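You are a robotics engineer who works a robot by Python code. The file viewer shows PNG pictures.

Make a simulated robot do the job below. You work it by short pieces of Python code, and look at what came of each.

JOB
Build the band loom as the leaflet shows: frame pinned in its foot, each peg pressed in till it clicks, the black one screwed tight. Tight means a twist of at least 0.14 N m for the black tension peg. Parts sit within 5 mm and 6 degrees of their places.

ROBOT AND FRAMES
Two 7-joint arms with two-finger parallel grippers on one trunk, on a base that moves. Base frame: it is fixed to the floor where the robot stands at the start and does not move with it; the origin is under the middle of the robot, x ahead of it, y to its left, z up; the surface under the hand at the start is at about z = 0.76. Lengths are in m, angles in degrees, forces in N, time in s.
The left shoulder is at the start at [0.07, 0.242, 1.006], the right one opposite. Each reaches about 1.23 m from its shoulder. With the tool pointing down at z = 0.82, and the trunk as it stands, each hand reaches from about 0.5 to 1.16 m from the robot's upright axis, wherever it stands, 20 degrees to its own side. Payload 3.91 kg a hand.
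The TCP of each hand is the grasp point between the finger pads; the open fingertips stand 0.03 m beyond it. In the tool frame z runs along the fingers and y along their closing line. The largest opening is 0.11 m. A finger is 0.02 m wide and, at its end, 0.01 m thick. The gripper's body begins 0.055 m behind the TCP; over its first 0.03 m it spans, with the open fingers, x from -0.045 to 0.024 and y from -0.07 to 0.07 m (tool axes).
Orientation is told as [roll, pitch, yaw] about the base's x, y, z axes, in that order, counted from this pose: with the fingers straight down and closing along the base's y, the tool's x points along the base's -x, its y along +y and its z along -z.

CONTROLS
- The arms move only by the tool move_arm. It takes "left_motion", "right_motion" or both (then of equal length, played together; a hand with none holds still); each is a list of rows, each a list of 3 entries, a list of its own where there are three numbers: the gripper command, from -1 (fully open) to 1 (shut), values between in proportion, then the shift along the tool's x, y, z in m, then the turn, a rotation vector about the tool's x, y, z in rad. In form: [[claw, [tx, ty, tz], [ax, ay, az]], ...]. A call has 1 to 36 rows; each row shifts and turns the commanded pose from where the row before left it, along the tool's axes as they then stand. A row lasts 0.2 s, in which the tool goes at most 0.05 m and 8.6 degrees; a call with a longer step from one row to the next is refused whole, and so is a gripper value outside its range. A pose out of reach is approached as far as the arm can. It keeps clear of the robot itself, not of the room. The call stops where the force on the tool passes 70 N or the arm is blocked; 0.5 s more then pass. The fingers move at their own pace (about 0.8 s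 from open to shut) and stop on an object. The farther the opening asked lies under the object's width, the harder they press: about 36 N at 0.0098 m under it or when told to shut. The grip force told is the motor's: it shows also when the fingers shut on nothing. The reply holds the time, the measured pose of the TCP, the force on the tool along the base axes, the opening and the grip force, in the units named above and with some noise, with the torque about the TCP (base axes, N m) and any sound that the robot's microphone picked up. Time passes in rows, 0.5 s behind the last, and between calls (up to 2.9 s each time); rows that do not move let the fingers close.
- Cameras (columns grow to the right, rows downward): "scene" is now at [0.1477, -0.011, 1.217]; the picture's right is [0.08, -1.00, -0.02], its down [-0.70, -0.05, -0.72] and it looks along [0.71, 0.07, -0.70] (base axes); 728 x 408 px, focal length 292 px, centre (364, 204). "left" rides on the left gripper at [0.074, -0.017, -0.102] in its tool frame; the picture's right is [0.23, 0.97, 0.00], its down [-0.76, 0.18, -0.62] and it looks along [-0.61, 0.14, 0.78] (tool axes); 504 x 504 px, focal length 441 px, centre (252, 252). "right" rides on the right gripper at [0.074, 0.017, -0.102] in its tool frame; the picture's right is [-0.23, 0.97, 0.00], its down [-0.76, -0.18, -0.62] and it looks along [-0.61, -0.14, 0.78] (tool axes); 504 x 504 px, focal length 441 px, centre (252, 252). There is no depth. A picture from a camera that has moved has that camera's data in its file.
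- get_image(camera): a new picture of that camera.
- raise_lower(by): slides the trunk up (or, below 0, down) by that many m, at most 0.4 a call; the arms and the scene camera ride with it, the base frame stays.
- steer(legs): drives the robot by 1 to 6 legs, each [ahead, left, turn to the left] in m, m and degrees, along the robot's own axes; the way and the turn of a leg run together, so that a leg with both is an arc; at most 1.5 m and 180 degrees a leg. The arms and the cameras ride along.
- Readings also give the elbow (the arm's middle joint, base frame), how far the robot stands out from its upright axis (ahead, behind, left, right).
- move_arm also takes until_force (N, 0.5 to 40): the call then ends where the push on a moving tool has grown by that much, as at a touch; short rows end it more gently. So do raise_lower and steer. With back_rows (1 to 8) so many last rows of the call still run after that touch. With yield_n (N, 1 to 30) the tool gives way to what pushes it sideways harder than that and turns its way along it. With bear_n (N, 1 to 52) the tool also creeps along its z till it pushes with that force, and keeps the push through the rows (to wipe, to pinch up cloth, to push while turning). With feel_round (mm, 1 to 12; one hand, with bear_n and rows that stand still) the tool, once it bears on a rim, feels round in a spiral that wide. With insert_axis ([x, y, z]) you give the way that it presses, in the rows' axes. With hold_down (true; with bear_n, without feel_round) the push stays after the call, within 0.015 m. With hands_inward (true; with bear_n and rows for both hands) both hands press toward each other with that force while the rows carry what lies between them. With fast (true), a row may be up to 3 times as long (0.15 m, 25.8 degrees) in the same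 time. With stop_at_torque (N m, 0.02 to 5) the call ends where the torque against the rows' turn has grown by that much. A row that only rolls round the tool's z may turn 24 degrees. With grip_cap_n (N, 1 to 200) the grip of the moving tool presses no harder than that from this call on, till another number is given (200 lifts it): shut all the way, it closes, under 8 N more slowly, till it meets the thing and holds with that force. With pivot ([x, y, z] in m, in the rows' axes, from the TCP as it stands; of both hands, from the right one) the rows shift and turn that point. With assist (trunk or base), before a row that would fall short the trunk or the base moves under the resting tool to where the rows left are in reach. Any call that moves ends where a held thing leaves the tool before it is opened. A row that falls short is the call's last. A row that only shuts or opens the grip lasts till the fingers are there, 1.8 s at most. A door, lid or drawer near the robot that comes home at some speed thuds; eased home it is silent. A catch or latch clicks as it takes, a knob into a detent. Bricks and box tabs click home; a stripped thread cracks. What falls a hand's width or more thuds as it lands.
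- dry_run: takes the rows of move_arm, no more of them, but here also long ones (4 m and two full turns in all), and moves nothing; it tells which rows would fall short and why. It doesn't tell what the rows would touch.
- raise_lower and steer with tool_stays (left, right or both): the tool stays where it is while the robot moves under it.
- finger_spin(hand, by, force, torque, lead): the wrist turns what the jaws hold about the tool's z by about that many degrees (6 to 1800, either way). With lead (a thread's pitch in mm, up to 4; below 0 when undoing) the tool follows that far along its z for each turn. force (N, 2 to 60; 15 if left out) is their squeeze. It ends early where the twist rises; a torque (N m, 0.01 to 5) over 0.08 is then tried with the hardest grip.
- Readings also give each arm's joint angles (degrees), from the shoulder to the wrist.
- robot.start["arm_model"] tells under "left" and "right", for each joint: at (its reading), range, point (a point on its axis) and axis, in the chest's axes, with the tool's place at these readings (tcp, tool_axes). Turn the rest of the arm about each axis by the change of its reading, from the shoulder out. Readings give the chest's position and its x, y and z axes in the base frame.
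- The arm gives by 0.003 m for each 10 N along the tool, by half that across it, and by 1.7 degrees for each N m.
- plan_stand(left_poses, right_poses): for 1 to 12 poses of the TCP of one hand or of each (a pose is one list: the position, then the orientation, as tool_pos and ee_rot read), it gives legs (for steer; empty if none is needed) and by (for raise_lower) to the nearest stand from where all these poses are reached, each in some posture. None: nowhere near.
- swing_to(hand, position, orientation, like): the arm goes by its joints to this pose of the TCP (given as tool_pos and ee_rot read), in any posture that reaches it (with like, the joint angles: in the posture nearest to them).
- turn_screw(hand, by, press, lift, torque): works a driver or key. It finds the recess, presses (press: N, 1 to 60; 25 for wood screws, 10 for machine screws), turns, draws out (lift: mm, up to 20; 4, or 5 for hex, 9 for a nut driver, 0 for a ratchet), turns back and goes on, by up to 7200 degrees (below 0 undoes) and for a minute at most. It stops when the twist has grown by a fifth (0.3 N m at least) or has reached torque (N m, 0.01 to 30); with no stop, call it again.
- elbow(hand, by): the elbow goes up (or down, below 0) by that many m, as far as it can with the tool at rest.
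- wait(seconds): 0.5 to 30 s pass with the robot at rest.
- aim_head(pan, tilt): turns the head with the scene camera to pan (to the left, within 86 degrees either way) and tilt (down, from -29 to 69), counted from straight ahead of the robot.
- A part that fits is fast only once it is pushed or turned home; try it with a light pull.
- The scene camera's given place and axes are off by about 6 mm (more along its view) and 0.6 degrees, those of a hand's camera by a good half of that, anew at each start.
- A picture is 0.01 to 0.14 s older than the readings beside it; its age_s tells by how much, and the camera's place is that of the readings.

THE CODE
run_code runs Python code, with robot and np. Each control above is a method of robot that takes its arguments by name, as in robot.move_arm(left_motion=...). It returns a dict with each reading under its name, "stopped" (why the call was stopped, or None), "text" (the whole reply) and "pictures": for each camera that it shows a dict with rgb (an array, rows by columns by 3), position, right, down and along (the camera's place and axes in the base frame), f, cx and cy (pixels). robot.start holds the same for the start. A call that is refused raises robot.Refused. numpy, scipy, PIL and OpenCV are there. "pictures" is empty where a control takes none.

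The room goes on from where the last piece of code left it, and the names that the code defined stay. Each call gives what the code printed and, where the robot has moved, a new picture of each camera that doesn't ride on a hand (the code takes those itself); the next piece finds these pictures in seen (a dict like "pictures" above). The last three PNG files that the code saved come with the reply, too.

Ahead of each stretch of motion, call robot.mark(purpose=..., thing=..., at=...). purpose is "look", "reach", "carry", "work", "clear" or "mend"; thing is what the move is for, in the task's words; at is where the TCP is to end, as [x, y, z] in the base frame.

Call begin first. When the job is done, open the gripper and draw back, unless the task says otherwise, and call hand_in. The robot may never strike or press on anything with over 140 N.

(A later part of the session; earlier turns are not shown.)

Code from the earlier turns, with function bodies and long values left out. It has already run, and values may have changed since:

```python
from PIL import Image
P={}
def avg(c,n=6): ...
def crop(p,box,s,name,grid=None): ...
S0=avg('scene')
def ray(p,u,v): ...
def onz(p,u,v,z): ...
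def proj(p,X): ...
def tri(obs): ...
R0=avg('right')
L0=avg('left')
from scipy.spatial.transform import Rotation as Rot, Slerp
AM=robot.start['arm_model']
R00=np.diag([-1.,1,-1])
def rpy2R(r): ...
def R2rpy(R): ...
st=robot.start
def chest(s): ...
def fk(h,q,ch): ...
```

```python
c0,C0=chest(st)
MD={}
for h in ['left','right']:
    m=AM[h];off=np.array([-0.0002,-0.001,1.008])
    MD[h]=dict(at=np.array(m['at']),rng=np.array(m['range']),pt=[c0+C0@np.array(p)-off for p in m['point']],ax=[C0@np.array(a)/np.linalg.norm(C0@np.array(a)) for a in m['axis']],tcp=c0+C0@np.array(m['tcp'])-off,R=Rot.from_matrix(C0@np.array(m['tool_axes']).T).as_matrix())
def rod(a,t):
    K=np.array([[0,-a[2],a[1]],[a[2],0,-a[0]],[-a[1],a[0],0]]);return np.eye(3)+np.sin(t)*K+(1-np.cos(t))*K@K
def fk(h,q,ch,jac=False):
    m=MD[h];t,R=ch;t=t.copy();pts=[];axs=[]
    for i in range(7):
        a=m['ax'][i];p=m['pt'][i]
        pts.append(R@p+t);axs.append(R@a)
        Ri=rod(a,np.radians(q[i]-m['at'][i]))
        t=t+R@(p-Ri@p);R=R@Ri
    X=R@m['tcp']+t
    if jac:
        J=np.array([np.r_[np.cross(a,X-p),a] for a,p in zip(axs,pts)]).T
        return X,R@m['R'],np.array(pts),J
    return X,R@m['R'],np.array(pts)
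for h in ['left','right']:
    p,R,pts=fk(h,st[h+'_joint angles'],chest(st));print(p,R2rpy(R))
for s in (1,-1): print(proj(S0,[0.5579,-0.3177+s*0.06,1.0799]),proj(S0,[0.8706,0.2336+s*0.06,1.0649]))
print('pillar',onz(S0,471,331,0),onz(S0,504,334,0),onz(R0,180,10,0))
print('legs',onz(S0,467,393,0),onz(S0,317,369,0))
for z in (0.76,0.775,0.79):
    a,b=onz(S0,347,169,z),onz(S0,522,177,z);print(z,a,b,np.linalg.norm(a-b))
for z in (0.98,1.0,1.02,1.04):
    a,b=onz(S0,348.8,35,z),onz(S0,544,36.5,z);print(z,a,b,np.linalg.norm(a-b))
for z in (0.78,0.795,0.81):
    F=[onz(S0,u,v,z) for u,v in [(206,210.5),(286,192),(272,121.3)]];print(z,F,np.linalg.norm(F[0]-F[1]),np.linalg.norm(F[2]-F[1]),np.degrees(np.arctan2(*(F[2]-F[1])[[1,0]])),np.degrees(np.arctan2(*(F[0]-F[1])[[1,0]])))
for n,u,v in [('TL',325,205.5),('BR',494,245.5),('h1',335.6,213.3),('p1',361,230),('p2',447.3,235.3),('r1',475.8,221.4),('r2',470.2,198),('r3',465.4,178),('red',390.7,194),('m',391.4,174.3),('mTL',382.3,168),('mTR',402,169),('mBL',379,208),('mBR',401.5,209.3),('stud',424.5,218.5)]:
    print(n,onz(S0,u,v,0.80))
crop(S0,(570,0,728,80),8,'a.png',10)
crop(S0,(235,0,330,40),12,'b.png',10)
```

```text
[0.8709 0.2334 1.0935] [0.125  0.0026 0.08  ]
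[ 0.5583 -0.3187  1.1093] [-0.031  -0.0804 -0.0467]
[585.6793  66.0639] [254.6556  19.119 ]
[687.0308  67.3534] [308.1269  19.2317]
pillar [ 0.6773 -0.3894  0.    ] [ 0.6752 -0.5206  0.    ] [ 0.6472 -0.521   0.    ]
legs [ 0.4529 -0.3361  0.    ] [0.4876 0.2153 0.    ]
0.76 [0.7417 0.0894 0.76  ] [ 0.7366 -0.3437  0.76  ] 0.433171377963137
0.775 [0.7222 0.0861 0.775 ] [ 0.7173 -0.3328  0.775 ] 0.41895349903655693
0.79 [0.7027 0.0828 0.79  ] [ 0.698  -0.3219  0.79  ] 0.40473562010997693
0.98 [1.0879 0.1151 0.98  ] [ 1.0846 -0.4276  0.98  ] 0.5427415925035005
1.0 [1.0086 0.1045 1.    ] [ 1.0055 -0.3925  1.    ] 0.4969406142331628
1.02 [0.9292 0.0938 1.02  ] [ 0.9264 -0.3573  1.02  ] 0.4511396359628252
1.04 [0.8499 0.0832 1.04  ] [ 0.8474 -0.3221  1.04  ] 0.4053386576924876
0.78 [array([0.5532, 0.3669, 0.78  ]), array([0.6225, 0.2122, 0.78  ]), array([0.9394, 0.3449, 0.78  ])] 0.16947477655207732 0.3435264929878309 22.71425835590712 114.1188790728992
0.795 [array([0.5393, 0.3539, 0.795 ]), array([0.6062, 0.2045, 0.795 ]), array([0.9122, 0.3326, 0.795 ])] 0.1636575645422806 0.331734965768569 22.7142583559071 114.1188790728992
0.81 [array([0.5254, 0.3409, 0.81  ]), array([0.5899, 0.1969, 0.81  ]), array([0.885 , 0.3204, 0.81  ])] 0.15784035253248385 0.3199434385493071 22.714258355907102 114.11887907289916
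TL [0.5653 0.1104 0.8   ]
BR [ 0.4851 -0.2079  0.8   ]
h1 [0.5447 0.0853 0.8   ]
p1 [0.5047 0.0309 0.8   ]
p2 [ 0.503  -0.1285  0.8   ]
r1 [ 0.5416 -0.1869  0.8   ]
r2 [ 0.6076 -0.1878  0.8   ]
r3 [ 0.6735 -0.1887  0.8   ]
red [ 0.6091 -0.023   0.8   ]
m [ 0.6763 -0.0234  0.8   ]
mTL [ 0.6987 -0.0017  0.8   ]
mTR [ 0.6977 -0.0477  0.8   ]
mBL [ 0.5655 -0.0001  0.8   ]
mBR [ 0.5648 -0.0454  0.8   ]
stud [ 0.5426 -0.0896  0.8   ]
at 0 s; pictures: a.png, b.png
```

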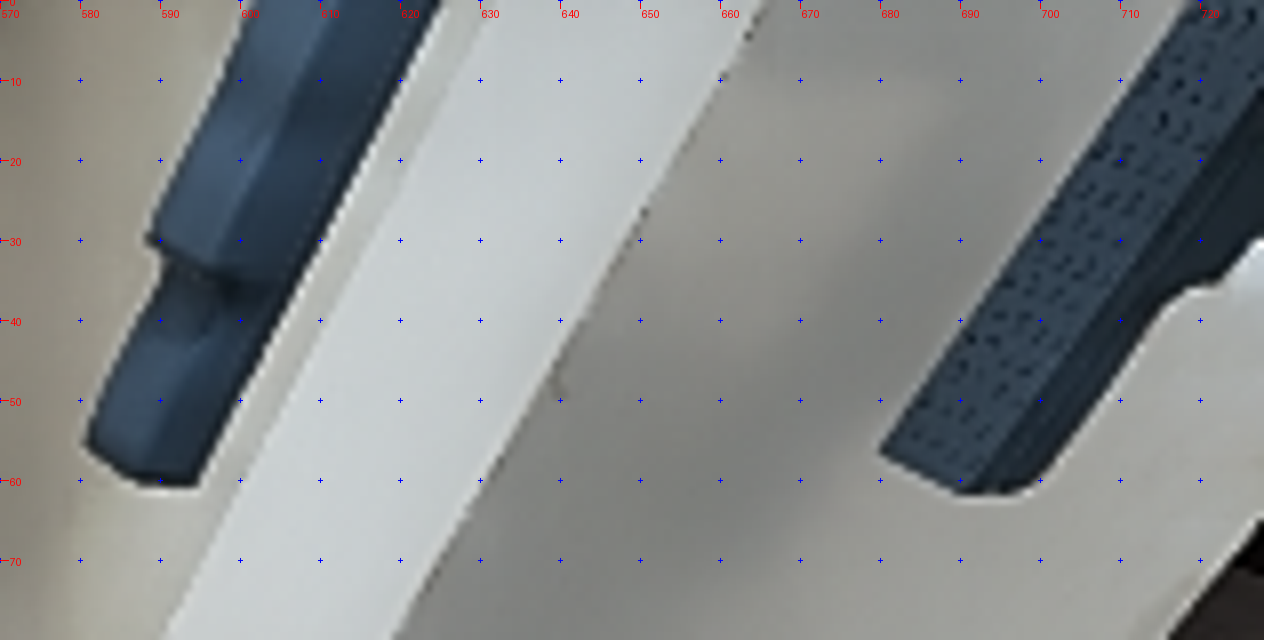

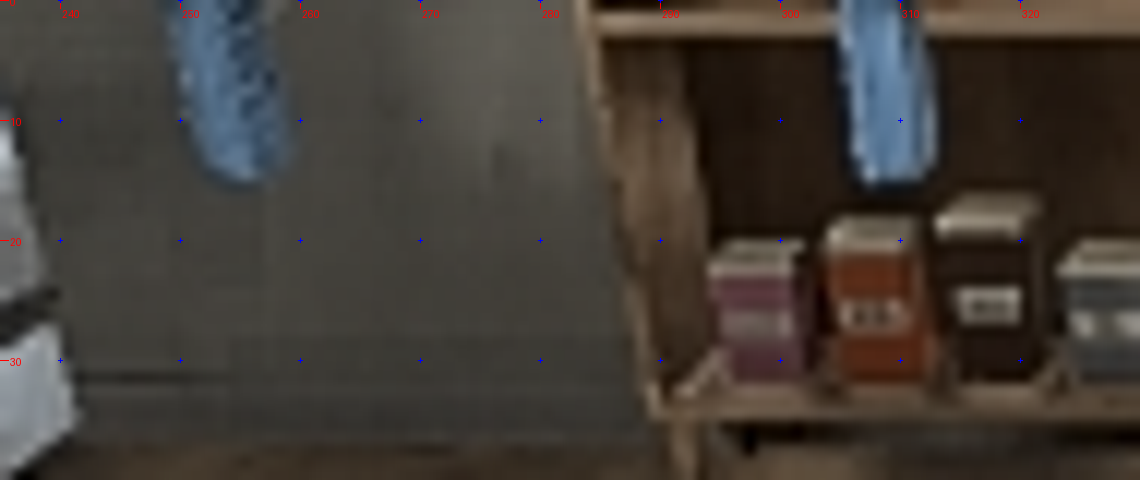

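```python
Z=np.array([0,0,1.])
def unit(v): v=np.array(v,float);return v/np.linalg.norm(v)
def Rzx(z,x):
    z=unit(z);x=np.array(x,float);x=unit(x-z*(x@z));return np.array([x,np.cross(z,x),z]).T
def Rtilt(a,u,th): # a: part axis (to tip), u: side the hand leans to
    t=np.radians(th);a=unit(a);u=unit(np.array(u)-a*(a@np.array(u)));return Rzx(a*np.cos(t)-u*np.sin(t),a*np.sin(t)+u*np.cos(t))
def hd(a): return np.array([np.cos(np.radians(a)),np.sin(np.radians(a)),0])
def ik(h,p,R,q,ch,it=60):
    q=np.array(q,float);lo,hi=MD[h]['rng'].T
    for _ in range(it):
        X,Rc,pts,J=fk(h,q,ch,True)
        e=np.r_[p-X,Rot.from_matrix(R@Rc.T).as_rotvec()*0.3]
        if np.linalg.norm(e)<1e-4:break
        J=J.copy();J[3:]*=0.3
        dq=np.degrees(J.T@np.linalg.solve(J@J.T+1e-5*np.eye(6),e))
        act=((q>=hi-1e-6)&(dq>0))|((q<=lo+1e-6)&(dq<0))
        if act.any():
            J[:,act]=0;dq=np.degrees(J.T@np.linalg.solve(J@J.T+1e-5*np.eye(6),e))
        dq*=min(1,15/max(1e-9,np.abs(dq).max()));q=np.clip(q+dq,lo,hi)
    return q,np.linalg.norm(e),pts
LB=np.array([0.71,0.085,0.77]);LU=np.array([0.15,0,0.26]);LV=np.array([0,-0.415,0])
def dleaf(X):
    d=X-LB;a=np.clip(d@LU/(LU@LU),0,1);b=np.clip(d@LV/(LV@LV),0,1);return np.linalg.norm(d-a*LU-b*LV)
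def clear(pts): return min(dleaf(pts[5]+(pts[3]-pts[5])*t) for t in np.linspace(0,1,15))
e_=hd(23);n_=hd(-67);O=np.array([0.714,0.371,0.79])
def L(a,hh,d): return O+a*e_+hh*Z+d*n_
poses={'fpick':(np.array([0.58,-0.02,0.805]),rpy2R([0,0,180])),'fplace':(L(-.028,.10,.015),Rtilt(-n_,Z,0)),
'pin2':(np.array([0.64,-0.30,0.85]),Rtilt(-Z,hd(90),32)),'pinins':(L(.08,.03,.07),Rtilt(-n_,Z,32)),
'pegL':(np.array([0.42,0.08,0.85]),Rtilt(-Z,hd(135),32)),'pegR':(np.array([0.42,-0.32,0.85]),Rtilt(-Z,hd(135),32)),'pegR45':(np.array([0.42,-0.32,0.85]),Rtilt(-Z,hd(45),32)),
'h1':(L(-.135,.058,.09),Rtilt(-n_,Z,32)),'red':(L(-.028,.124,.09),Rtilt(-n_,Z,32)),'r1':(L(.135,.058,.09),Rtilt(-n_,Z,32)),'r3':(L(.135,.19,.09),Rtilt(-n_,Z,32)),
'blk':(L(.04,.058,.065),Rtilt(-n_,Z,0))}
rng=np.random.default_rng(0)
def sols(h,p,R,ch,n=14):
    out=[]
    for k in range(n):
        q0=MD[h]['at']+rng.normal(0,1,7)*[40,35,35,10,30,0,0]+([-30,-15,0,-30,0,-40,90] if h=='right' else [-30,0,0,0,0,40,0])
        q,er,pts=ik(h,p,R,np.clip(q0,*MD[h]['rng'].T),ch)
        if er<1e-3: out.append((pts[3][2],q,pts))
    return sorted(out,key=lambda a:a[0])
for dy,dz in [(0,0.2),(0,0.4),(0.25,0.2),(0.25,0.4)]:
    ch=(c0+[0,dy,dz],C0);print('stand',dy,dz)
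    for k,(p,R) in poses.items():
        s=sols('right',p,R,ch)
        print(' ',k,len(s),' | '.join(f"{np.round(q).astype(int)} el{np.round(pts[3],2)} c{clear(pts):.3f}" for z,q,pts in ([s[len(s)//2],s[-1]] if s else [])))
```

```text
stand 0 0.2
  fpick 14 [  83   31 -107  119 -106   76   92] el[ 0.56 -0.5   1.13] c0.225 | [ 117    5 -147  119  -86   32   97] el[ 0.58 -0.29  1.41] c0.225
  fplace 14 [ 47   2 -62  75 -55  55 -80] el[ 0.49 -0.24  0.84] c0.050 | [  70    6  -96   75   -5   42 -108] el[ 0.59 -0.28  1.01] c0.046
  pin2 14 [  70   51  -89  119 -120  114  -23] el[ 0.43 -0.65  1.07] c0.181 | [ 116   31 -147  119  -97   75  -10] el[ 0.52 -0.52  1.37] c0.181
  pinins 14 [ 64  -2 -77  55 -65  61 -75] el[ 0.57 -0.2   0.97] c0.014 | [ 71  -1 -91  55 -48  55 -80] el[ 0.59 -0.21  1.02] c0.016
  pegL 14 [  80    5 -109  128 -115  114  -10] el[ 0.61 -0.27  1.09] c0.247 | [ 107  -10 -126  128 -100   82    0] el[ 0.59 -0.14  1.34] c0.398
  pegR 0 
  pegR45 13 [ 62  63 -86 137 -98 113  33] el[ 0.33 -0.72  1.06] c0.310 | [ 113   47 -146  137  -87   79   34] el[ 0.45 -0.64  1.32] c0.310
  h1 14 [ 61  19 -82  97 -76  48 -52] el[ 0.54 -0.39  0.95] c0.108 | [  88   14 -116   97  -29   26  -81] el[ 0.61 -0.36  1.16] c0.108
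  red 14 [ 62  10 -71  83 -76  61 -55] el[ 0.56 -0.31  0.95] c0.069 | [ 76  12 -92  83 -54  47 -64] el[ 0.6  -0.33  1.07] c0.070
  r1 14 [ 64  -9 -64  41 -73  71 -79] el[ 0.56 -0.14  0.98] c0.016 | [ 69  -7 -78  41 -57  66 -82] el[ 0.58 -0.15  1.02] c0.013
  r3 14 [ 73  -5 -69  50 -66  70 -70] el[ 0.59 -0.17  1.05] c0.048 | [ 83  -4 -93  50 -38  61 -78] el[ 0.61 -0.19  1.13] c0.068
  blk 14 [ 50  -1 -59  59 -51  64 -89] el[ 0.5  -0.21  0.87] c0.006 | [ 58   2 -76  59 -31  58 -97] el[ 0.54 -0.24  0.92] c0.004
stand 0 0.4
  fpick 13 [  62   29 -103  106 -123   73   85] el[ 0.51 -0.49  1.16] c0.225 | [  94    7 -147  106 -106   36  105] el[ 0.62 -0.3   1.41] c0.225
  fplace 13 [  39   -4  -60   54  -55   64 -100] el[ 0.43 -0.18  1.  ] c0.069 | [  46   -1  -75   54  -37   59 -106] el[ 0.47 -0.21  1.03] c0.065
  pin2 14 [  62   46  -98  106 -131  100  -21] el[ 0.43 -0.62  1.2 ] c0.181 | [  93   31 -142  106 -111   74   -6] el[ 0.56 -0.52  1.39] c0.181
  pinins 14 [  55  -15  -71   23  -67   66 -100] el[ 0.51 -0.08  1.12] c0.050 | [  60  -14  -93   23  -42   62 -103] el[ 0.52 -0.09  1.14] c0.049
  pegL 13 [  60    9 -114  114 -140  111  -20] el[ 0.54 -0.3   1.11] c0.322 | [  90  -15 -141  114 -113   77    4] el[ 0.59 -0.09  1.37] c0.412
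  pegR 14 [  65   57 -124  134 -164   92  -37] el[ 0.36 -0.69  1.24] c0.433 | [  83   46 -147  134 -158   86  -20] el[ 0.47 -0.63  1.31] c0.433
  pegR45 14 [  56   57 -101  122 -114   98   29] el[ 0.35 -0.69  1.21] c0.310 | [  91   41 -146  122 -101   69   38] el[ 0.51 -0.59  1.37] c0.310
  h1 14 [ 39  12 -68  82 -88  58 -69] el[ 0.42 -0.34  0.99] c0.108 | [ 60  15 -99  82 -58  37 -78] el[ 0.53 -0.36  1.12] c0.108
  red 14 [ 55   8 -79  70 -71  55 -73] el[ 0.52 -0.29  1.09] c0.071 | [  70    7 -104   70  -40   41  -86] el[ 0.58 -0.29  1.2 ] c0.071
  r1 0 
  r3 14 [ 63 -12 -68  32 -69  70 -87] el[ 0.55 -0.11  1.18] c0.083 | [  82  -15 -135   32   10   60 -106] el[ 0.58 -0.09  1.3 ] c0.108
  blk 14 [  48  -14  -56   23  -51   78 -113] el[ 0.47 -0.09  1.07] c0.018 | [  65  -17 -147   23 -132  -78   49] el[ 0.53 -0.08  1.15] c0.021
stand 0.25 0.2
  fpick 14 [  77   60 -101  126 -109   77   69] el[ 0.37 -0.46  1.12] c0.225 | [  99   55 -127  126 -105   64   73] el[ 0.42 -0.43  1.23] c0.225
  fplace 14 [ 41  23 -54  92 -50  64 -79] el[ 0.43 -0.19  0.83] c0.059 | [ 60  30 -81  92 -23  52 -97] el[ 0.5  -0.25  0.96] c0.054
  pin2 13 [  82   72 -102  115 -124   97  -43] el[ 0.28 -0.51  1.16] c0.181 | [ 118   62 -147  115 -114   82  -35] el[ 0.33 -0.48  1.29] c0.181
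  pinins 14 [ 65  23 -80  75 -56  63 -79] el[ 0.55 -0.18  0.98] c0.021 | [  77   23 -101   75  -36   54  -89] el[ 0.58 -0.18  1.08] c0.025
  pegL 0 
  pegR 14 [  63  102  -96  142 -149   70  -76] el[ 0.01 -0.55  1.23] c0.433 | [   7  107  -49  142 -151   63  -62] el[ 0.09 -0.54  1.33] c0.433
  pegR45 14 [  77   89 -101  129 -108  104   -1] el[ 0.13 -0.55  1.18] c0.310 | [ 122   88 -147  129 -107  102   -1] el[ 0.13 -0.55  1.19] c0.310
  h1 14 [ 56  42 -75 109 -66  57 -66] el[ 0.43 -0.34  0.96] c0.108 | [  81   42 -107  109  -43   40  -81] el[ 0.5  -0.34  1.12] c0.108
  red 14 [ 66  35 -77  97 -59  61 -67] el[ 0.51 -0.29  1.01] c0.071 | [ 78  36 -93  97 -46  52 -74] el[ 0.53 -0.29  1.1 ] c0.071
  r1 14 [ 58  14 -58  65 -73  78 -76] el[ 0.54 -0.11  0.93] c0.013 | [ 77  19 -95  65 -38  61 -89] el[ 0.59 -0.15  1.07] c0.011
  r3 13 [ 75  20 -77  71 -52  70 -73] el[ 0.58 -0.16  1.07] c0.054 | [  90   20 -104   71  -26   60  -86] el[ 0.6  -0.16  1.19] c0.080
  blk 14 [ 45  20 -54  77 -47  72 -86] el[ 0.46 -0.16  0.84] c0.010 | [  78   24 -111   77   10   61 -121] el[ 0.57 -0.2   1.08] c0.007
stand 0.25 0.4
  fpick 14 [  57   54  -97  112 -123   68   66] el[ 0.37 -0.42  1.2 ] c0.225 | [  84   46 -132  112 -117   50   78] el[ 0.47 -0.38  1.33] c0.225
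  fplace 14 [ 31  16 -49  74 -57  75 -94] el[ 0.37 -0.12  0.96] c0.075 | [  43   22  -71   74  -36   64 -105] el[ 0.43 -0.18  1.03] c0.071
  pin2 14 [  65   64 -101  103 -134   84  -38] el[ 0.32 -0.48  1.27] c0.181 | [  97   53 -147  103 -121   67  -24] el[ 0.42 -0.43  1.4 ] c0.181
  pinins 14 [ 52  15 -75  56 -62  66 -95] el[ 0.51 -0.1   1.08] c0.044 | [  65   15 -102   56  -35   56 -104] el[ 0.56 -0.11  1.16] c0.043
  pegL 14 [  72   32 -131  131 -149   98  -18] el[ 0.52 -0.27  1.23] c0.389 | [  85   18 -147  131 -141   87   -2] el[ 0.6  -0.15  1.32] c0.388
  pegR 0 
  pegR45 14 [  68   77 -113  116 -117   85    4] el[ 0.22 -0.53  1.32] c0.310 | [  95   71 -147  116 -112   76    8] el[ 0.28 -0.51  1.38] c0.310
  h1 14 [ 39  36 -69  94 -74  59 -81] el[ 0.38 -0.29  1.05] c0.108 | [  65   37 -106   94  -44   40  -95] el[ 0.48 -0.3   1.19] c0.108
  red 14 [ 47  29 -67  85 -71  65 -78] el[ 0.45 -0.23  1.07] c0.071 | [  76   29 -112   85  -30   44 -100] el[ 0.55 -0.24  1.26] c0.071
  r1 14 [ 56   9 -74  45 -61  71 -98] el[ 0.53 -0.06  1.11] c0.040 | [  69    9 -106   45  -26   62 -108] el[ 0.58 -0.06  1.19] c0.040
  r3 14 [ 62  16 -73  60 -61  70 -85] el[ 0.55 -0.12  1.15] c0.078 | [  86   12 -126   60   -4   56 -110] el[ 0.61 -0.09  1.34] c0.115
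  blk 14 [  44   14  -64   53  -40   78 -108] el[ 0.46 -0.1   1.02] c0.016 | [  67   13 -119   53   15   72 -133] el[ 0.56 -0.1   1.17] c0.014
at 0 s; pictures: none, as the robot has not moved
```

```python
def stand(x,y,a,dz): return (np.array([x,y,1.008+dz]),Rot.from_euler('z',a,degrees=True).as_matrix())
def sols(h,p,R,ch,n=10):
    out=[]
    for k in range(n):
        q0=np.array([70,40,-90,90,-70,70,-20] if h=='right' else [70,40,-90,90,70,-70,20])+rng.normal(0,1,7)*[30,35,35,10,30,0,0]
        q,er,pts=ik(h,p,R,np.clip(q0,*MD[h]['rng'].T),ch,40)
        if er<1e-3: out.append((pts[3][2],q,pts))
    return sorted(out,key=lambda a:a[0])
for sd in [(0.15,0.55,-30,0.25),(0.2,0.65,-10,0.25),(0.3,0.75,-45,0.25)]:
    ch=stand(*sd);print('stand',sd)
    for k,(p,R) in poses.items():
        s=sols('right',p,R,ch)
        print(' ',k,len(s),' | '.join(f"{np.round(q).astype(int)} el{np.round(pts[3],2)} c{clear(pts):.3f}" for z,q,pts in ([s[len(s)//3],s[-1]] if s else [])))
```

```text
stand (0.15, 0.55, -30, 0.25)
  fpick 10 [  70   56  -96  112 -109   74   29] el[ 0.15 -0.22  1.14] c0.225 | [  96   49 -129  112 -100   57   34] el[ 0.22 -0.22  1.27] c0.225
  fplace 9 [ 47  25 -71  91 -38  83 -91] el[ 0.32 -0.05  0.92] c0.080 | [  80   23 -117   91   -1   72 -122] el[ 0.44 -0.1   1.15] c0.078
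  pin2 10 [  77   55  -98   90 -130   78  -74] el[ 0.17 -0.23  1.18] c0.181 | [ 104   44 -141   90 -115   60  -61] el[ 0.25 -0.21  1.33] c0.181
  pinins 10 [ 63  16 -86  76 -55  78 -94] el[ 0.44 -0.03  1.02] c0.061 | [  82   13 -117   76  -25   65 -110] el[ 0.5  -0.03  1.17] c0.062
  pegL 0 
  pegR 10 [  73   84 -100  110   48  -46   62] el[-0.1  -0.2   1.22] c0.433 | [ 112   81 -144  110 -133   41 -112] el[-0.08 -0.21  1.27] c0.433
  pegR45 10 [  51   69  -68  100 -128  101  -45] el[ 0.   -0.21  1.12] c0.310 | [ 101   65 -132  100 -112   83  -34] el[ 0.07 -0.24  1.28] c0.310
  h1 10 [ 52  38 -74 103 -63  82 -88] el[ 0.24 -0.14  0.99] c0.108 | [  77   38 -108  103  -43   65 -102] el[ 0.31 -0.18  1.15] c0.108
  red 10 [ 66  30 -84  95 -53  78 -87] el[ 0.36 -0.13  1.07] c0.071 | [  80   29 -102   95  -40   69  -96] el[ 0.39 -0.14  1.16] c0.071
  r1 10 [ 55   8 -66  67 -70  92 -90] el[0.46 0.04 0.96] c0.065 | [ 71  11 -93  67 -46  78 -99] el[ 0.5  -0.01  1.08] c0.055
  r3 10 [ 62  10 -64  75 -65  93 -80] el[0.47 0.01 1.01] c0.081 | [ 77  14 -89  75 -44  80 -90] el[ 0.49 -0.04  1.13] c0.088
  blk 10 [ 44  15 -62  74 -45  95 -92] el[0.37 0.02 0.89] c0.040 | [  60   19  -89   74  -24   85 -106] el[ 0.41 -0.04  1.  ] c0.029
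stand (0.2, 0.65, -10, 0.25)
  fpick 10 [  74   91 -106  117 -106   62   20] el[ 0.16 -0.14  1.24] c0.225 | [  25   91  -57  117 -105   61   21] el[ 0.16 -0.14  1.24] c0.225
  fplace 10 [ 29  55 -53 105 -33  82 -98] el[ 0.33 -0.05  0.98] c0.081 | [  68   60 -104  105  -12   73 -119] el[ 0.42 -0.09  1.14] c0.078
  pin2 10 [  75   87 -101   94 -128   67  -78] el[ 0.19 -0.14  1.23] c0.181 | [ 116   85 -146   94 -126   64  -75] el[ 0.21 -0.14  1.26] c0.181
  pinins 10 [ 52  51 -73  94 -55  76 -95] el[ 0.45 -0.04  1.04] c0.059 | [  84   48 -120   94  -28   61 -113] el[ 0.54 -0.04  1.2 ] c0.059
  pegL 0 
  pegR 10 [ 118  124 -128  103 -123   51 -153] el[-0.09 -0.02  1.1 ] c0.433 | [  50  110  -94  103 -124   21 -121] el[ 0.02 -0.09  1.35] c0.433
  pegR45 10 [  94  101 -121   98 -121   83  -50] el[ 0.06 -0.12  1.23] c0.310 | [  28  100  -66   98 -112   72  -44] el[ 0.12 -0.13  1.32] c0.310
  h1 10 [ 26  71 -51 113 -56  78 -99] el[ 0.25 -0.11  1.08] c0.108 | [  99   68 -139  113  -33   59 -119] el[ 0.36 -0.13  1.27] c0.108
  red 10 [ 50  65 -67 109 -51  78 -92] el[ 0.35 -0.1   1.1 ] c0.071 | [  81   65 -107  109  -39   68 -103] el[ 0.39 -0.11  1.21] c0.071
  r1 10 [ 60  47 -79  88 -50  77 -96] el[ 0.5  -0.03  1.07] c0.048 | [  78   47 -106   88  -34   68 -107] el[ 0.54 -0.03  1.16] c0.048
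  r3 10 [ 67  51 -77  95 -46  79 -88] el[ 0.5  -0.05  1.12] c0.083 | [  89   50 -108   95  -30   70 -100] el[ 0.53 -0.05  1.24] c0.102
  blk 10 [  40   50  -63   91  -30   87 -103] el[ 0.41 -0.03  0.98] c0.031 | [  71   52 -109   91   -8   80 -123] el[ 0.49 -0.06  1.13] c0.026
stand (0.3, 0.75, -45, 0.25)
  fpick 10 [  66   55  -87  100 -106   76    1] el[0.1  0.01 1.12] c0.225 | [  99   48 -132  100  -90   54    4] el[ 0.18 -0.01  1.29] c0.225
  fplace 10 [ 53  31 -79  91 -33  98 -98] el[0.28 0.08 0.97] c0.087 | [  72   30 -105   91  -18   91 -113] el[0.33 0.03 1.09] c0.087
  pin2 10 [  76   45  -94   70 -128   66  -98] el[ 0.2  -0.    1.16] c0.181 | [ 102   33 -147   70 -100   43  -85] el[0.3  0.01 1.32] c0.181
  pinins 10 [ 57  20 -76  80 -64  97 -99] el[0.39 0.11 0.98] c0.092 | [  93    9 -136   80  -12   71 -130] el[0.52 0.11 1.26] c0.093
  pegL 10 [  67   80 -101  133 -150   57 -106] el[-0.11  0.07  1.2 ] c0.438 | [ 108   73 -147  133 -153   51  -92] el[-0.06  0.04  1.28] c0.438
  pegR 10 [  83   69 -108   82 -101   35 -159] el[-0.02  0.02  1.22] c0.433 | [ 108   61 -147   82  -88   21 -157] el[0.04 0.01 1.31] c0.433
  pegR45 10 [  69   58  -85   74 -128   86  -68] el[0.08 0.01 1.14] c0.310 | [  95   53 -127   74 -109   72  -60] el[ 0.13 -0.01  1.26] c0.310
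  h1 9 [  57   42  -78   98  -59   97 -104] el[0.2  0.04 1.03] c0.108 | [  75   42 -103   98  -48   86 -112] el[0.23 0.   1.14] c0.108
  red 10 [ 55  30 -66  94 -62 103 -92] el[0.29 0.07 0.99] c0.071 | [  90   30 -116   94  -33   79 -114] el[0.35 0.02 1.24] c0.071
  r1 10 [ 55  12 -67  72 -70 104 -97] el[0.44 0.16 0.96] c0.099 | [  78   13 -107   72  -37   84 -112] el[0.48 0.1  1.14] c0.086
  r3 10 [ 60  14 -64  79 -63 106 -87] el[0.45 0.13 1.01] c0.104 | [  88   16 -106   79  -31   85 -107] el[0.47 0.07 1.23] c0.116
  blk 10 [ 51  20 -72  75 -38 107 -98] el[0.36 0.13 0.94] c0.065 | [  82   16 -125   75   -3   95 -129] el[0.46 0.08 1.16] c0.056
at 0 s; pictures: none, as the robot has not moved
```

```python
def mkposes(phi,cen):
    n=hd(phi);e=hd(phi+90);O=np.array([*cen,0.79])-0.03*n
    L=lambda a,hh,d:O+a*e+hh*Z+d*n
    Rh=Rtilt(-n,Z,0)
    return {'fpick':(np.array([0.58,-0.02,0.805]),rpy2R([0,0,180])),'fplace':(L(-.028,.10,.015),Rh),
'pin2':(np.array([0.64,-0.30,0.85]),Rtilt(-Z,hd(90),32)),'pinR':(L(.08,.03,.08),Rtilt(-n,Z,32)),'pinL':(L(-.08,.03,.08),Rtilt(-n,Z,32)),
'pegL':(np.array([0.42,0.08,0.85]),rpy2R([0,0,-130])),'pegR':(np.array([0.42,-0.26,0.85]),rpy2R([0,0,-130])),'pegRup':(np.array([0.42,-0.26,0.97]),rpy2R([0,0,-130])),
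'h1':(L(-.135,.058,.07),Rh),'red':(L(-.028,.124,.07),Rh),'r1':(L(.135,.058,.07),Rh),'r3':(L(.135,.19,.07),Rh),'blk':(L(.04,.058,.065),Rh)}
for phi,dz in [(-170,0.2),(-170,0.35)]:
    ch=(c0+[0,0,dz],C0);print('stand',phi,dz)
    for k,(p,R) in mkposes(phi,(0.77,0.33)).items():
        s=sols('right',p,R,ch)
        print(' ',k,len(s),' | '.join(f"{np.round(q).astype(int)} el{np.round(pts[3],2)} c{clear(pts):.3f}" for z,q,pts in ([s[len(s)//3],s[-1]] if s else [])))
crop(R0,(0,150,150,360),5,'a.png',10)
crop(R0,(390,80,504,290),5,'b.png',10)
Image.fromarray(np.hstack([L0['rgb'][100:300,0:120],L0['rgb'][180:380,370:490]])).resize((1200,1000),Image.BICUBIC).save('c.png')
```

```text
stand -170 0.2
  fpick 10 [  66   33  -89  119 -114   91   86] el[ 0.51 -0.52  1.  ] c0.225 | [  94   27 -119  119 -102   66   94] el[ 0.58 -0.47  1.21] c0.225
  fplace 2 [  80  -10 -115   81  -10  -85  -67] el[ 0.6  -0.13  1.09] c0.209 | [  98  -23 -138   81   15  -84  -43] el[ 0.57 -0.02  1.25] c0.260
  pin2 10 [  73   51  -91  119 -119  113  -22] el[ 0.43 -0.65  1.08] c0.181 | [ 112   36 -141  119 -100   81  -11] el[ 0.51 -0.56  1.33] c0.181
  pinR 10 [  83    2 -114   98 -162   78  108] el[ 0.61 -0.25  1.11] c0.207 | [ 112  -23 -147   98   38  -58  -32] el[ 0.55 -0.03  1.36] c0.231
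  pinL 10 [  74  -12 -106   82 -163   81  101] el[ 0.58 -0.11  1.05] c0.237 | [  96  -23 -130   82   39  -69  -56] el[ 0.57 -0.02  1.23] c0.299
  pegL 10 [  66   19  -92  130 -114   98   60] el[ 0.56 -0.4   0.98] c0.250 | [ 134  -22 -144  130  -84   13   74] el[ 0.46 -0.04  1.53] c0.386
  pegR 0 
  pegRup 0 
  h1 2 [  79  -23 -122   72   -3  -89  -62] el[ 0.55 -0.02  1.09] c0.269 | [  79  -23 -122   72   -3  -89  -62] el[ 0.55 -0.02  1.09] c0.269
  red 6 [ 101  -22 -135   90 -164   90  137] el[ 0.57 -0.03  1.27] c0.296 | [ 102  -23 -136   90 -163   90  138] el[ 0.56 -0.02  1.28] c0.299
  r1 1 [  89   -1 -131   99   -7  -93  -51] el[ 0.62 -0.22  1.17] c0.177 | [  89   -1 -131   99   -7  -93  -51] el[ 0.62 -0.22  1.17] c0.177
  r3 2 [ 118  -16 -144  107 -161   87  152] el[ 0.55 -0.09  1.41] c0.240 | [ 120  -19 -147  107   22  -86  -24] el[ 0.53 -0.06  1.43] c0.240
  blk 3 [ 101  -23 -145   91 -164   90  147] el[ 0.57 -0.03  1.26] c0.238 | [ 101  -23 -145   91 -164   90  147] el[ 0.57 -0.03  1.26] c0.238
stand -170 0.35
  fpick 10 [  59   31  -96  110 -123   81   83] el[ 0.49 -0.5   1.1 ] c0.225 | [  98    9 -145  110 -104   38  104] el[ 0.62 -0.32  1.39] c0.225
  fplace 0 
  pin2 10 [  80   44 -117  110 -120   93  -14] el[ 0.48 -0.61  1.26] c0.181 | [ 101   29 -147  110 -106   71   -5] el[ 0.56 -0.5   1.4 ] c0.181
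  pinR 10 [  82   -7 -133   86 -163   70  126] el[ 0.6  -0.16  1.25] c0.225 | [  85  -11 -138   86 -159   68  131] el[ 0.6  -0.13  1.28] c0.228
  pinL 9 [  73  -19 -125   70 -161   71  115] el[ 0.55 -0.05  1.18] c0.289 | [  79  -23 -133   70   27  -68  -57] el[ 0.55 -0.02  1.23] c0.305
  pegL 10 [  48   22  -90  122 -132   98   48] el[ 0.46 -0.42  1.  ] c0.340 | [  98   -3 -138  122 -112   46   80] el[ 0.62 -0.21  1.4 ] c0.386
  pegR 10 [  64   63 -108  136 -130   73   32] el[ 0.32 -0.72  1.21] c0.386 | [  96   48 -147  136 -131   54   50] el[ 0.46 -0.65  1.35] c0.386
  pegRup 0 
  h1 1 [ 34 -19 -79  55 -64 -64 -82] el[ 0.36 -0.04  0.94] c0.315 | [ 34 -19 -79  55 -64 -64 -82] el[ 0.36 -0.04  0.94] c0.315
  red 1 [  85  -23 -141   78    6  -90  -43] el[ 0.56 -0.02  1.28] c0.299 | [  85  -23 -141   78    6  -90  -43] el[ 0.56 -0.02  1.28] c0.299
  r1 1 [  80   -7 -141   85   -9  -91  -42] el[ 0.6  -0.17  1.23] c0.178 | [  80   -7 -141   85   -9  -91  -42] el[ 0.6  -0.17  1.23] c0.178
  r3 1 [  87    0 -131   98   -9  -92  -51] el[ 0.62 -0.23  1.3 ] c0.240 | [  87    0 -131   98   -9  -92  -51] el[ 0.62 -0.23  1.3 ] c0.240
  blk 0
at 0 s; pictures: a.png, b.png, c.png
```

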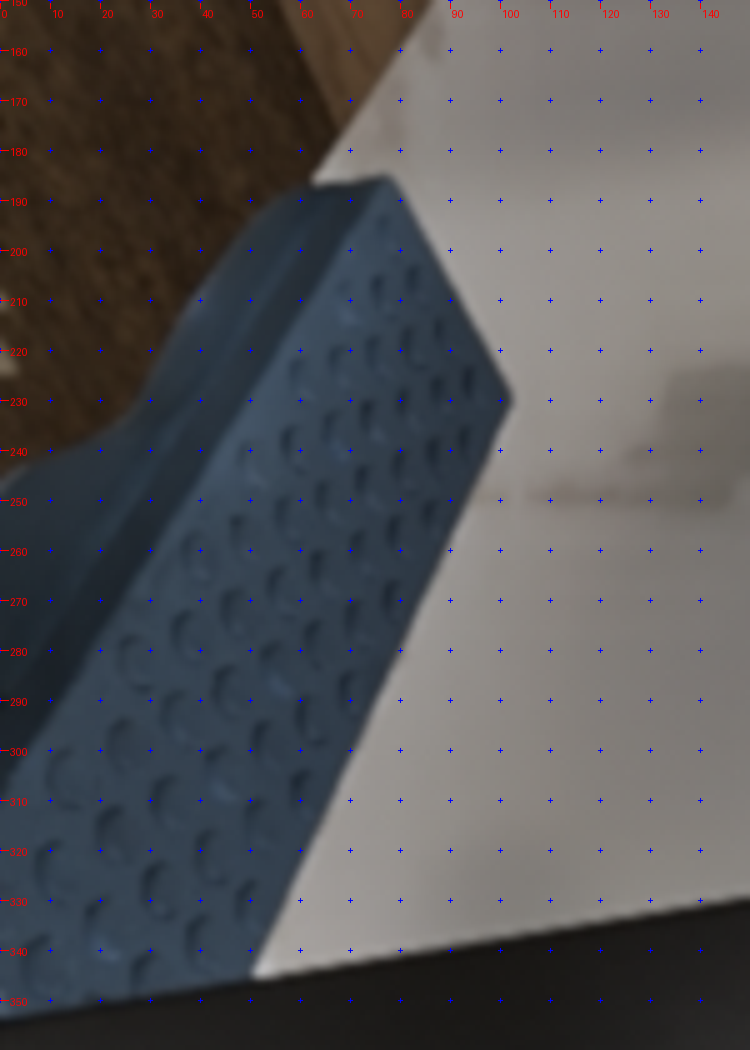

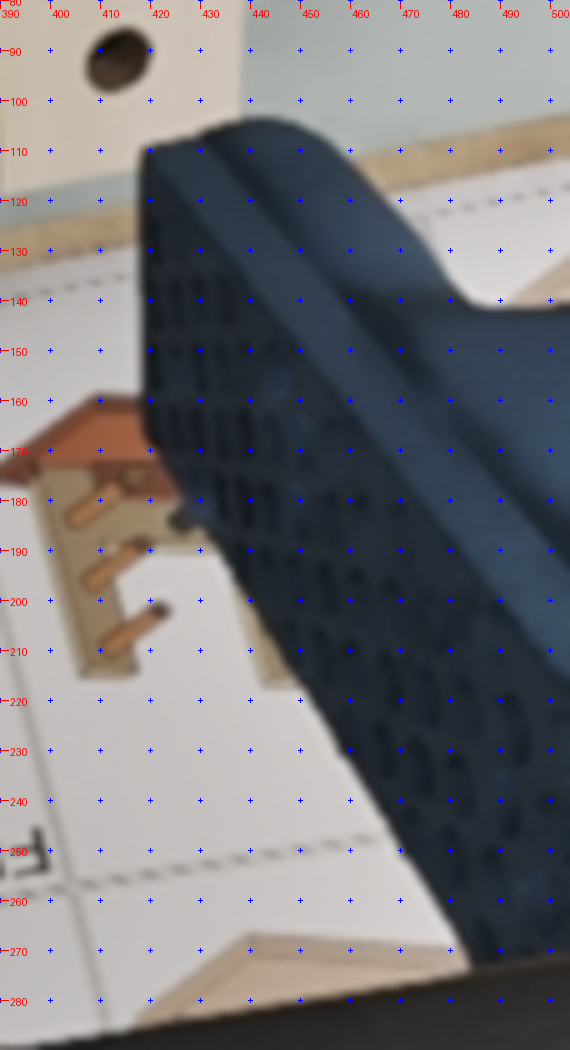

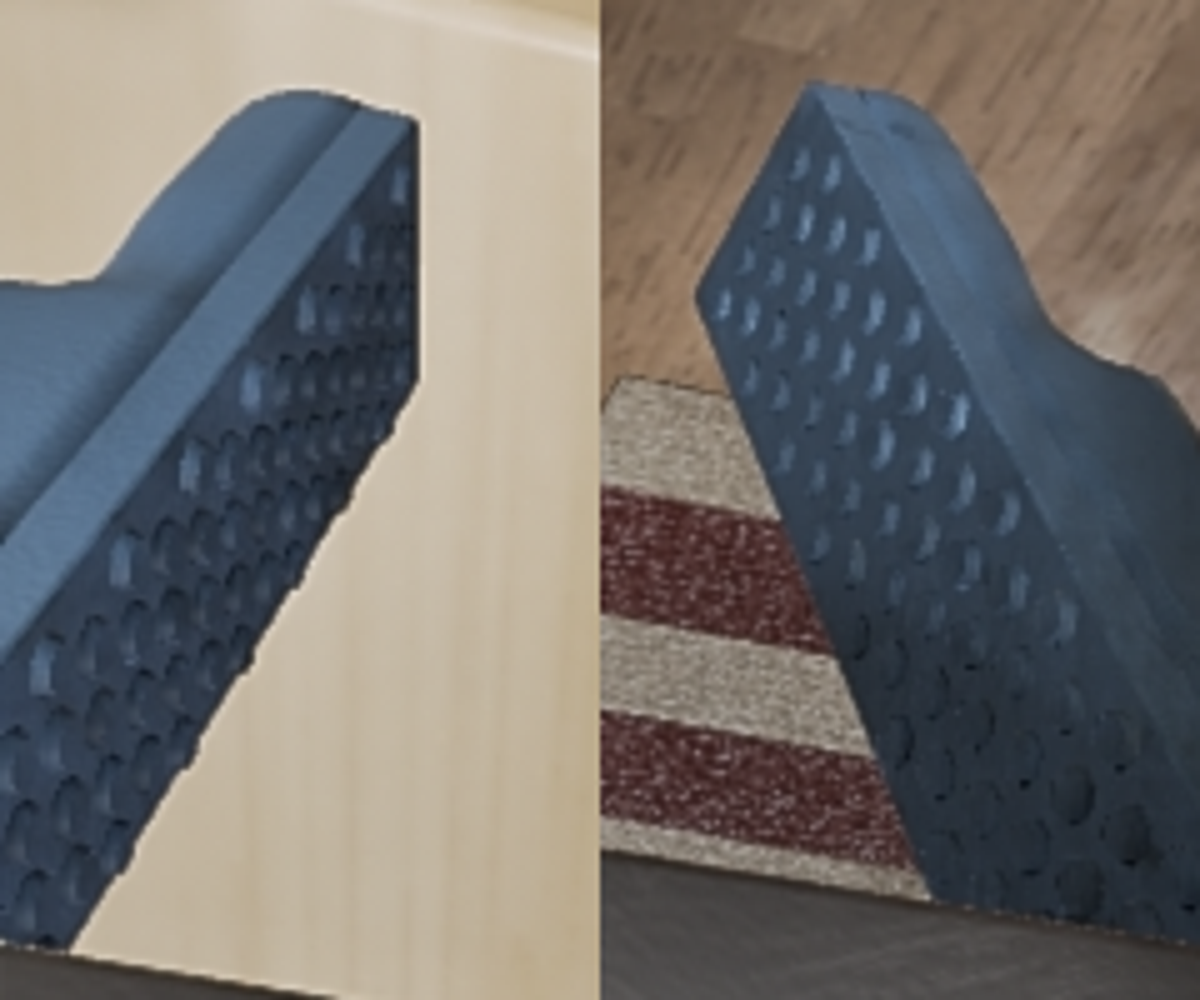

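```python
def sols(h,p,R,ch,n=10,br=-1):
    out=[]
    for k in range(n):
        q0=np.array(([70,40,-100,90,40,-70,-80] if br<0 else [70,40,-100,90,-110,70,0]) if h=='right' else [70,40,-90,90,70,-70,-60])+rng.normal(0,1,7)*[25,25,25,10,20,0,0]
        q,er,pts=ik(h,p,R,np.clip(q0,*MD[h]['rng'].T),ch,40)
        if er<1e-3: out.append((pts[3][2],q,pts))
    return sorted(out,key=lambda a:a[0])
for phi,sd in [(-172,(-0.18,0.0,0,0.2)),(-172,(-0.18,0.15,0,0.2)),(-172,(-0.22,0.05,15,0.2))]:
    ch=stand(*sd);print('stand',phi,sd)
    ps=mkposes(phi,(0.77,0.335))
    for k in ['pegL','pegR','pegRup']: ps[k]=(ps[k][0],rpy2R([0,0,170]))
    ps['pin1']=(np.array([0.53,-0.235,0.85]),Rtilt(-Z,hd(0),32))
    for k,(p,R) in ps.items():
        s=sols('right',p,R,ch,br=1 if k=='pin2' else -1)
        print(' ',k,len(s),' | '.join(f"{np.round(q).astype(int)} el{np.round(pts[3],2)} c{clear(pts):.3f}" for z,q,pts in ([s[len(s)//3],s[-1]] if s else [])))
    for k,(p,R) in {'Lhold':(np.array([0.80,0.365,0.99]),rpy2R([0,0,-172])),'Lfoot':(np.array([0.71,0.38,0.83]),rpy2R([0,0,23])),'Lfoot2':(np.array([0.80,0.34,0.83]),rpy2R([0,0,-82]))}.items():
        s=sols('left',p,R,ch)
        print(' ',k,len(s),' | '.join(f"{np.round(q).astype(int)} el{np.round(pts[3],2)} c{clear(pts):.3f}" for z,q,pts in ([s[len(s)//3],s[-1]] if s else [])))
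def toolpt(s,h,v): return np.array(s[h+'_tool_pos'])+rpy2R(s[h+'_ee_rot'])@np.array(v)
for h,p in (('right',R0),('left',L0)):
    print(h,[np.round(proj(p,toolpt(st,h,[x,y,0.03])),1) for y in(-0.055,0.055) for x in (0.01,-0.01)])
```

```text
stand -172 (-0.18, 0.0, 0, 0.2)
  fpick 10 [  72   28  -89   96   74  -84 -112] el[ 0.36 -0.47  1.06] c0.225 | [  86   26 -108   96   84  -71 -109] el[ 0.39 -0.45  1.16] c0.225
  fplace 10 [  74  -13 -105   53  -16  -62  -69] el[ 0.39 -0.09  1.05] c0.270 | [  80  -15 -118   53   -6  -64  -61] el[ 0.39 -0.07  1.1 ] c0.277
  pin2 10 [  79   41  -95   92 -118  104  -37] el[ 0.32 -0.57  1.12] c0.181 | [ 105   30 -136   92  -95   79  -30] el[ 0.36 -0.49  1.31] c0.181
  pinR 10 [ 73   3 -98  74  15 -63 -91] el[ 0.41 -0.23  1.04] c0.236 | [  88   -3 -120   74   27  -57  -73] el[ 0.43 -0.19  1.16] c0.240
  pinL 10 [  75  -15 -105   56   22  -61  -87] el[ 0.38 -0.06  1.07] c0.324 | [  86  -20 -124   56   37  -55  -75] el[ 0.39 -0.03  1.15] c0.340
  pegL 10 [ 67  23 -84 112  69 -95 -83] el[ 0.36 -0.42  1.01] c0.386 | [  82   22 -101  112   78  -80  -78] el[ 0.4  -0.41  1.13] c0.386
  pegR 10 [  86   59 -106  124   77  -75 -103] el[ 0.2  -0.69  1.17] c0.386 | [ 118   44 -147  124   87  -49  -99] el[ 0.26 -0.6   1.37] c0.386
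  pegRup 10 [  79   61  -83  127   84  -91 -105] el[ 0.18 -0.7   1.15] c0.446 | [ 107   59 -116  127   90  -76 -104] el[ 0.19 -0.69  1.28] c0.446
  h1 10 [  66  -23 -102   43  -23  -64  -71] el[0.33 0.   1.  ] c0.348 | [  66  -23 -102   43  -23  -64  -71] el[0.33 0.   1.  ] c0.348
  red 10 [  75   -8 -103   66  -16  -70  -73] el[ 0.4  -0.13  1.06] c0.299 | [  93  -18 -133   66   10  -72  -50] el[ 0.4  -0.05  1.21] c0.322
  r1 10 [  75    6 -109   76  -20  -69  -65] el[ 0.41 -0.26  1.05] c0.188 | [  87   -1 -128   76   -8  -73  -50] el[ 0.43 -0.21  1.15] c0.188
  r3 10 [  79   10 -100   85  -15  -70  -76] el[ 0.42 -0.3   1.1 ] c0.249 | [ 104   -4 -136   85    7  -72  -44] el[ 0.42 -0.18  1.31] c0.249
  blk 10 [  75   -4 -111   67  -16  -70  -64] el[ 0.41 -0.17  1.05] c0.239 | [  85  -10 -128   67   -3  -72  -52] el[ 0.41 -0.12  1.14] c0.246
  pin1 10 [  83   44 -101   94  108  -95 -131] el[ 0.3  -0.59  1.15] c0.189 | [  92   42 -114   94  114  -88 -133] el[ 0.32 -0.58  1.2 ] c0.189
  Lhold 10 [  81   38  -75   65   79  -95 -147] el[0.33 0.55 1.14] c0.323 | [ 102   36 -116   65  107  -77 -148] el[0.34 0.54 1.28] c0.323
  Lfoot 9 [ 69  46 -77  79  76 -85  54] el[0.27 0.61 1.07] c0.320 | [  94   44 -119   79   99  -66   55] el[0.3  0.59 1.22] c0.320
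  Lfoot2 10 [ 74  35 -82  61  79 -83 -56] el[0.34 0.52 1.09] c0.259 | [  86   34 -106   61   96  -73  -56] el[0.36 0.52 1.17] c0.259
stand -172 (-0.18, 0.15, 0, 0.2)
  fpick 10 [  65   41  -80  100   71  -87 -122] el[ 0.28 -0.42  1.03] c0.225 | [  96   36 -122  100   90  -61 -118] el[ 0.34 -0.39  1.24] c0.225
  fplace 10 [  74    5 -103   73  -20  -65  -70] el[ 0.41 -0.1   1.05] c0.263 | [  91   -5 -132   73   -1  -69  -48] el[ 0.43 -0.02  1.2 ] c0.286
  pin2 10 [  87   50 -107   91 -116   93  -45] el[ 0.26 -0.48  1.18] c0.181 | [ 101   45 -128   91 -106   83  -41] el[ 0.29 -0.46  1.26] c0.181
  pinR 10 [  81   16 -110   87   17  -59  -82] el[ 0.41 -0.21  1.12] c0.239 | [  87   13 -118   87   20  -57  -74] el[ 0.42 -0.19  1.16] c0.240
  pinL 10 [ 73   2 -99  77  15 -65 -89] el[ 0.41 -0.08  1.04] c0.310 | [  84   -1 -115   77   24  -61  -76] el[ 0.43 -0.05  1.13] c0.324
  pegL 10 [ 75  39 -93 121  74 -85 -88] el[ 0.32 -0.41  1.09] c0.386 | [  89   37 -109  121   79  -74  -85] el[ 0.34 -0.39  1.19] c0.386
  pegR 10 [  75   74  -93  121   77  -78 -121] el[ 0.07 -0.6   1.16] c0.386 | [ 120   64 -147  121   86  -58 -118] el[ 0.13 -0.57  1.31] c0.386
  pegRup 10 [  96   75 -102  124   88  -84 -122] el[ 0.06 -0.61  1.22] c0.446 | [ 128   69 -140  124   93  -71 -122] el[ 0.08 -0.59  1.32] c0.446
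  h1 10 [  74   -5 -110   69  -17  -73  -66] el[ 0.4  -0.01  1.04] c0.329 | [  85  -11 -128   69   -2  -75  -52] el[0.41 0.04 1.14] c0.355
  red 10 [  78    7 -107   83  -16  -73  -70] el[ 0.42 -0.12  1.08] c0.298 | [  94   -2 -130   83   -1  -76  -50] el[ 0.43 -0.05  1.22] c0.319
  r1 10 [  71   22 -103   87  -28  -65  -67] el[ 0.38 -0.26  1.03] c0.188 | [  86   15 -126   87  -17  -71  -50] el[ 0.42 -0.2   1.15] c0.188
  r3 10 [ 78  25 -98  96 -18 -66 -77] el[ 0.38 -0.29  1.09] c0.249 | [  96   18 -123   96  -10  -70  -57] el[ 0.41 -0.23  1.24] c0.249
  blk 10 [  70   13 -103   82  -26  -68  -70] el[ 0.39 -0.18  1.02] c0.238 | [  87    5 -127   82  -11  -74  -50] el[ 0.43 -0.11  1.15] c0.246
  pin1 10 [  75   54  -89   92  100 -104 -141] el[ 0.23 -0.51  1.12] c0.189 | [ 102   48 -129   92  117  -86 -147] el[ 0.27 -0.48  1.26] c0.189
  Lhold 10 [  82   30  -78   67   80  -95 -136] el[0.38 0.63 1.15] c0.323 | [  93   30  -99   67   95  -84 -136] el[0.38 0.63 1.23] c0.323
  Lfoot 9 [ 63  35 -67  81  67 -93  63] el[0.31 0.68 1.01] c0.320 | [ 80  38 -94  81  83 -79  67] el[0.33 0.69 1.12] c0.320
  Lfoot2 10 [ 74  26 -82  62  77 -84 -47] el[0.38 0.6  1.08] c0.259 | [  88   25 -110   62   99  -71  -46] el[0.4  0.59 1.18] c0.259
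stand -172 (-0.22, 0.05, 15, 0.2)
  fpick 10 [  63   50  -77  101   72  -85 -115] el[ 0.34 -0.46  1.05] c0.225 | [  82   50 -103  101   81  -73 -112] el[ 0.37 -0.45  1.15] c0.225
  fplace 10 [  74   12 -100   68  -18  -67  -71] el[ 0.43 -0.11  1.05] c0.258 | [  89    5 -129   68    1  -70  -51] el[ 0.44 -0.04  1.17] c0.280
  pin2 10 [  88   61 -109   95 -113   95  -37] el[ 0.31 -0.53  1.19] c0.181 | [ 102   57 -129   95 -105   87  -35] el[ 0.33 -0.51  1.25] c0.181
  pinR 10 [  77   25 -102   84   17  -63  -84] el[ 0.44 -0.23  1.09] c0.236 | [  92   18 -126   84   25  -57  -66] el[ 0.45 -0.17  1.2 ] c0.241
  pinL 10 [ 68  10 -88  71  11 -68 -94] el[ 0.41 -0.09  1.01] c0.301 | [  91    2 -128   71   35  -58  -66] el[ 0.43 -0.02  1.2 ] c0.338
  pegL 10 [ 66  45 -81 119  71 -91 -82] el[ 0.36 -0.42  1.05] c0.386 | [  97   41 -119  119   83  -67  -77] el[ 0.41 -0.38  1.24] c0.386
  pegR 10 [  74   83  -94  125   77  -75 -111] el[ 0.14 -0.65  1.18] c0.386 | [  98   82 -120  125   78  -72 -110] el[ 0.15 -0.65  1.2 ] c0.386
  pegRup 10 [  85   85  -90  129   86  -86 -112] el[ 0.13 -0.66  1.2 ] c0.446 | [ 136   83 -144  129   89  -80 -112] el[ 0.13 -0.66  1.25] c0.446
  h1 10 [  77    0 -112   62  -10  -74  -63] el[0.41 0.   1.07] c0.334 | [  86   -5 -131   62    5  -74  -51] el[0.4  0.05 1.14] c0.359
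  red 10 [  76   15 -102   79  -15  -75  -71] el[ 0.44 -0.13  1.07] c0.292 | [  90    9 -125   79   -1  -77  -55] el[ 0.45 -0.08  1.19] c0.311
  r1 10 [  78   27 -112   85  -20  -72  -61] el[ 0.43 -0.25  1.09] c0.188 | [  92   19 -135   85   -8  -76  -44] el[ 0.45 -0.18  1.19] c0.188
  r3 10 [  80   32 -101   94  -15  -71  -74] el[ 0.43 -0.29  1.12] c0.249 | [  92   28 -118   94   -8  -74  -61] el[ 0.44 -0.26  1.21] c0.249
  blk 10 [  72   20 -102   79  -22  -72  -68] el[ 0.42 -0.18  1.03] c0.234 | [  85   14 -125   79   -8  -76  -52] el[ 0.45 -0.13  1.14] c0.243
  pin1 10 [  78   66  -95   96  106  -97 -135] el[ 0.28 -0.56  1.15] c0.189 | [ 100   62 -125   96  115  -87 -139] el[ 0.3  -0.54  1.23] c0.189
  Lhold 10 [  86    4  -80   34   80  -92 -158] el[0.31 0.45 1.17] c0.323 | [  94    4 -110   34  109  -83 -159] el[0.31 0.44 1.23] c0.323
  Lfoot 9 [ 74  17 -80  58  75 -86  48] el[0.24 0.56 1.07] c0.320 | [ 102    5 -147   58  -42   55 -142] el[0.3  0.47 1.29] c0.320
  Lfoot2 10 [ 76  -1 -75  24  71 -84 -72] el[0.31 0.39 1.09] c0.259 | [  83   -2 -107   24  103  -76  -72] el[0.31 0.39 1.13] c0.259
right [array([ 90.2, 193.3]), array([114.3, 238.6]), array([418.6, 123.8]), array([418.4, 179.6])]
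left [array([ 83.3, 125.8]), array([ 83.4, 182. ]), array([414.1, 196.4]), array([389.6, 241.8])]
at 0 s; pictures: none, as the robot has not moved
```

```python
def show(r,hs=('left','right')):
    global cur
    if 'left_tool_pos' in r: cur=r
    print('t',r.get('time'),'stopped:',r['stopped'])
    for h in hs:
        print(' ',h,'p',r[h+'_tool_pos'],'rot',r[h+'_ee_rot'],'F',r[h+'_force'],'T',r[h+'_wrist_torque'],'w',r[h+'_gripper_width'],'g',r[h+'_finger_force'],'q',r[h+'_joint angles'],'el',r[h+'_elbow'])
    known=set(st.keys())
    for k in r:
        if k not in known: print('  *',k,r[k])
robot.mark(purpose='reach',thing='foot',at=[0.69,0.385,1.095])
r=robot.steer(legs=[[-0.18,0.15,0]]);print(r['text'])
if not r['stopped']:
    r=robot.raise_lower(by=0.2,tool_stays='both');print(r['text'])
cur=r
g=robot.get_image(camera='left');print(g.keys(),g['text'])
S1=avg('scene');L1=avg('left');R1=avg('right')
Image.fromarray(L1['rgb']).resize((1008,1008),Image.BICUBIC).save('l.png');Image.fromarray(R1['rgb']).resize((1008,1008),Image.BICUBIC).save('r.png')
```

```text
time: 2.1
left_tool_pos: [0.6898, 0.3843, 1.0952]
left_ee_rot: [0.0, -0.1, 0.0]
left_force: [-0.8, 0.2, 0.0]
left_wrist_torque: [0.02, 0.01, 0.02]
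left_gripper_width: 0.1099
left_finger_force: 0.0
left_joint angles: [96.5, 36.3, -68.7, 81.4, 91.3, -115.4, 46.3]
left_elbow: [0.3398, 0.6871, 1.0723]
right_tool_pos: [0.3766, -0.1672, 1.1117]
right_ee_rot: [0.0, 0.0, -0.2]
right_force: [-0.5, 1.2, 0.6]
right_wrist_torque: [0.0, -0.02, -0.01]
right_gripper_width: 0.1101
right_finger_force: 0.1
right_joint angles: [101.1, 63.2, -65.5, 122.7, -65.8, 115.1, -114.0]
right_elbow: [0.1548, -0.5591, 1.0757]
trunk travel left (down, up): [-0.451, 0.489]
robot x, y, heading: [-0.1824, 0.1512, -0.1]
stands out: [0.936, 0.27, 0.631, 0.802]
chest position: [-0.172, 0.1496, 1.0103]
chest axes: [[1.0, -0.0008, -0.0082], [0.0008, 1.0, 0.0005], [0.0082, -0.0005, 1.0]]
head pan, tilt: [4.8, 43.7]
time: 5.6
left_tool_pos: [0.6888, 0.3821, 1.0941]
left_ee_rot: [0.1, 0.0, 0.0]
left_force: [-0.1, 0.4, 0.4]
left_wrist_torque: [0.03, -0.02, -0.05]
left_gripper_width: 0.1099
left_finger_force: 0.1
left_joint angles: [84.3, 40.6, -72.5, 89.2, 84.9, -103.5, 47.3]
left_elbow: [0.3255, 0.7155, 1.1721]
right_tool_pos: [0.3764, -0.1686, 1.1094]
right_ee_rot: [0.0, 0.1, -0.2]
right_force: [0.2, 0.6, 0.5]
right_wrist_torque: [-0.01, 0.01, -0.02]
right_gripper_width: 0.1101
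right_finger_force: 0.1
right_joint angles: [86.2, 69.5, -72.8, 132.1, -82.2, 100.8, -116.8]
right_elbow: [0.1138, -0.587, 1.1971]
trunk travel left (down, up): [-0.651, 0.289]
robot x, y, heading: [-0.182, 0.1508, -0.2]
stands out: [0.933, 0.27, 0.661, 0.823]
chest position: [-0.1689, 0.1484, 1.207]
chest axes: [[1.0, -0.0012, -0.0087], [0.0012, 1.0, 0.0007], [0.0087, -0.0007, 1.0]]
head pan, tilt: [4.8, 43.7]
dict_keys(['stopped', 'text', 'taken', 'pictures']) taken
at 6 s; pictures: scene, l.png, r.png
```

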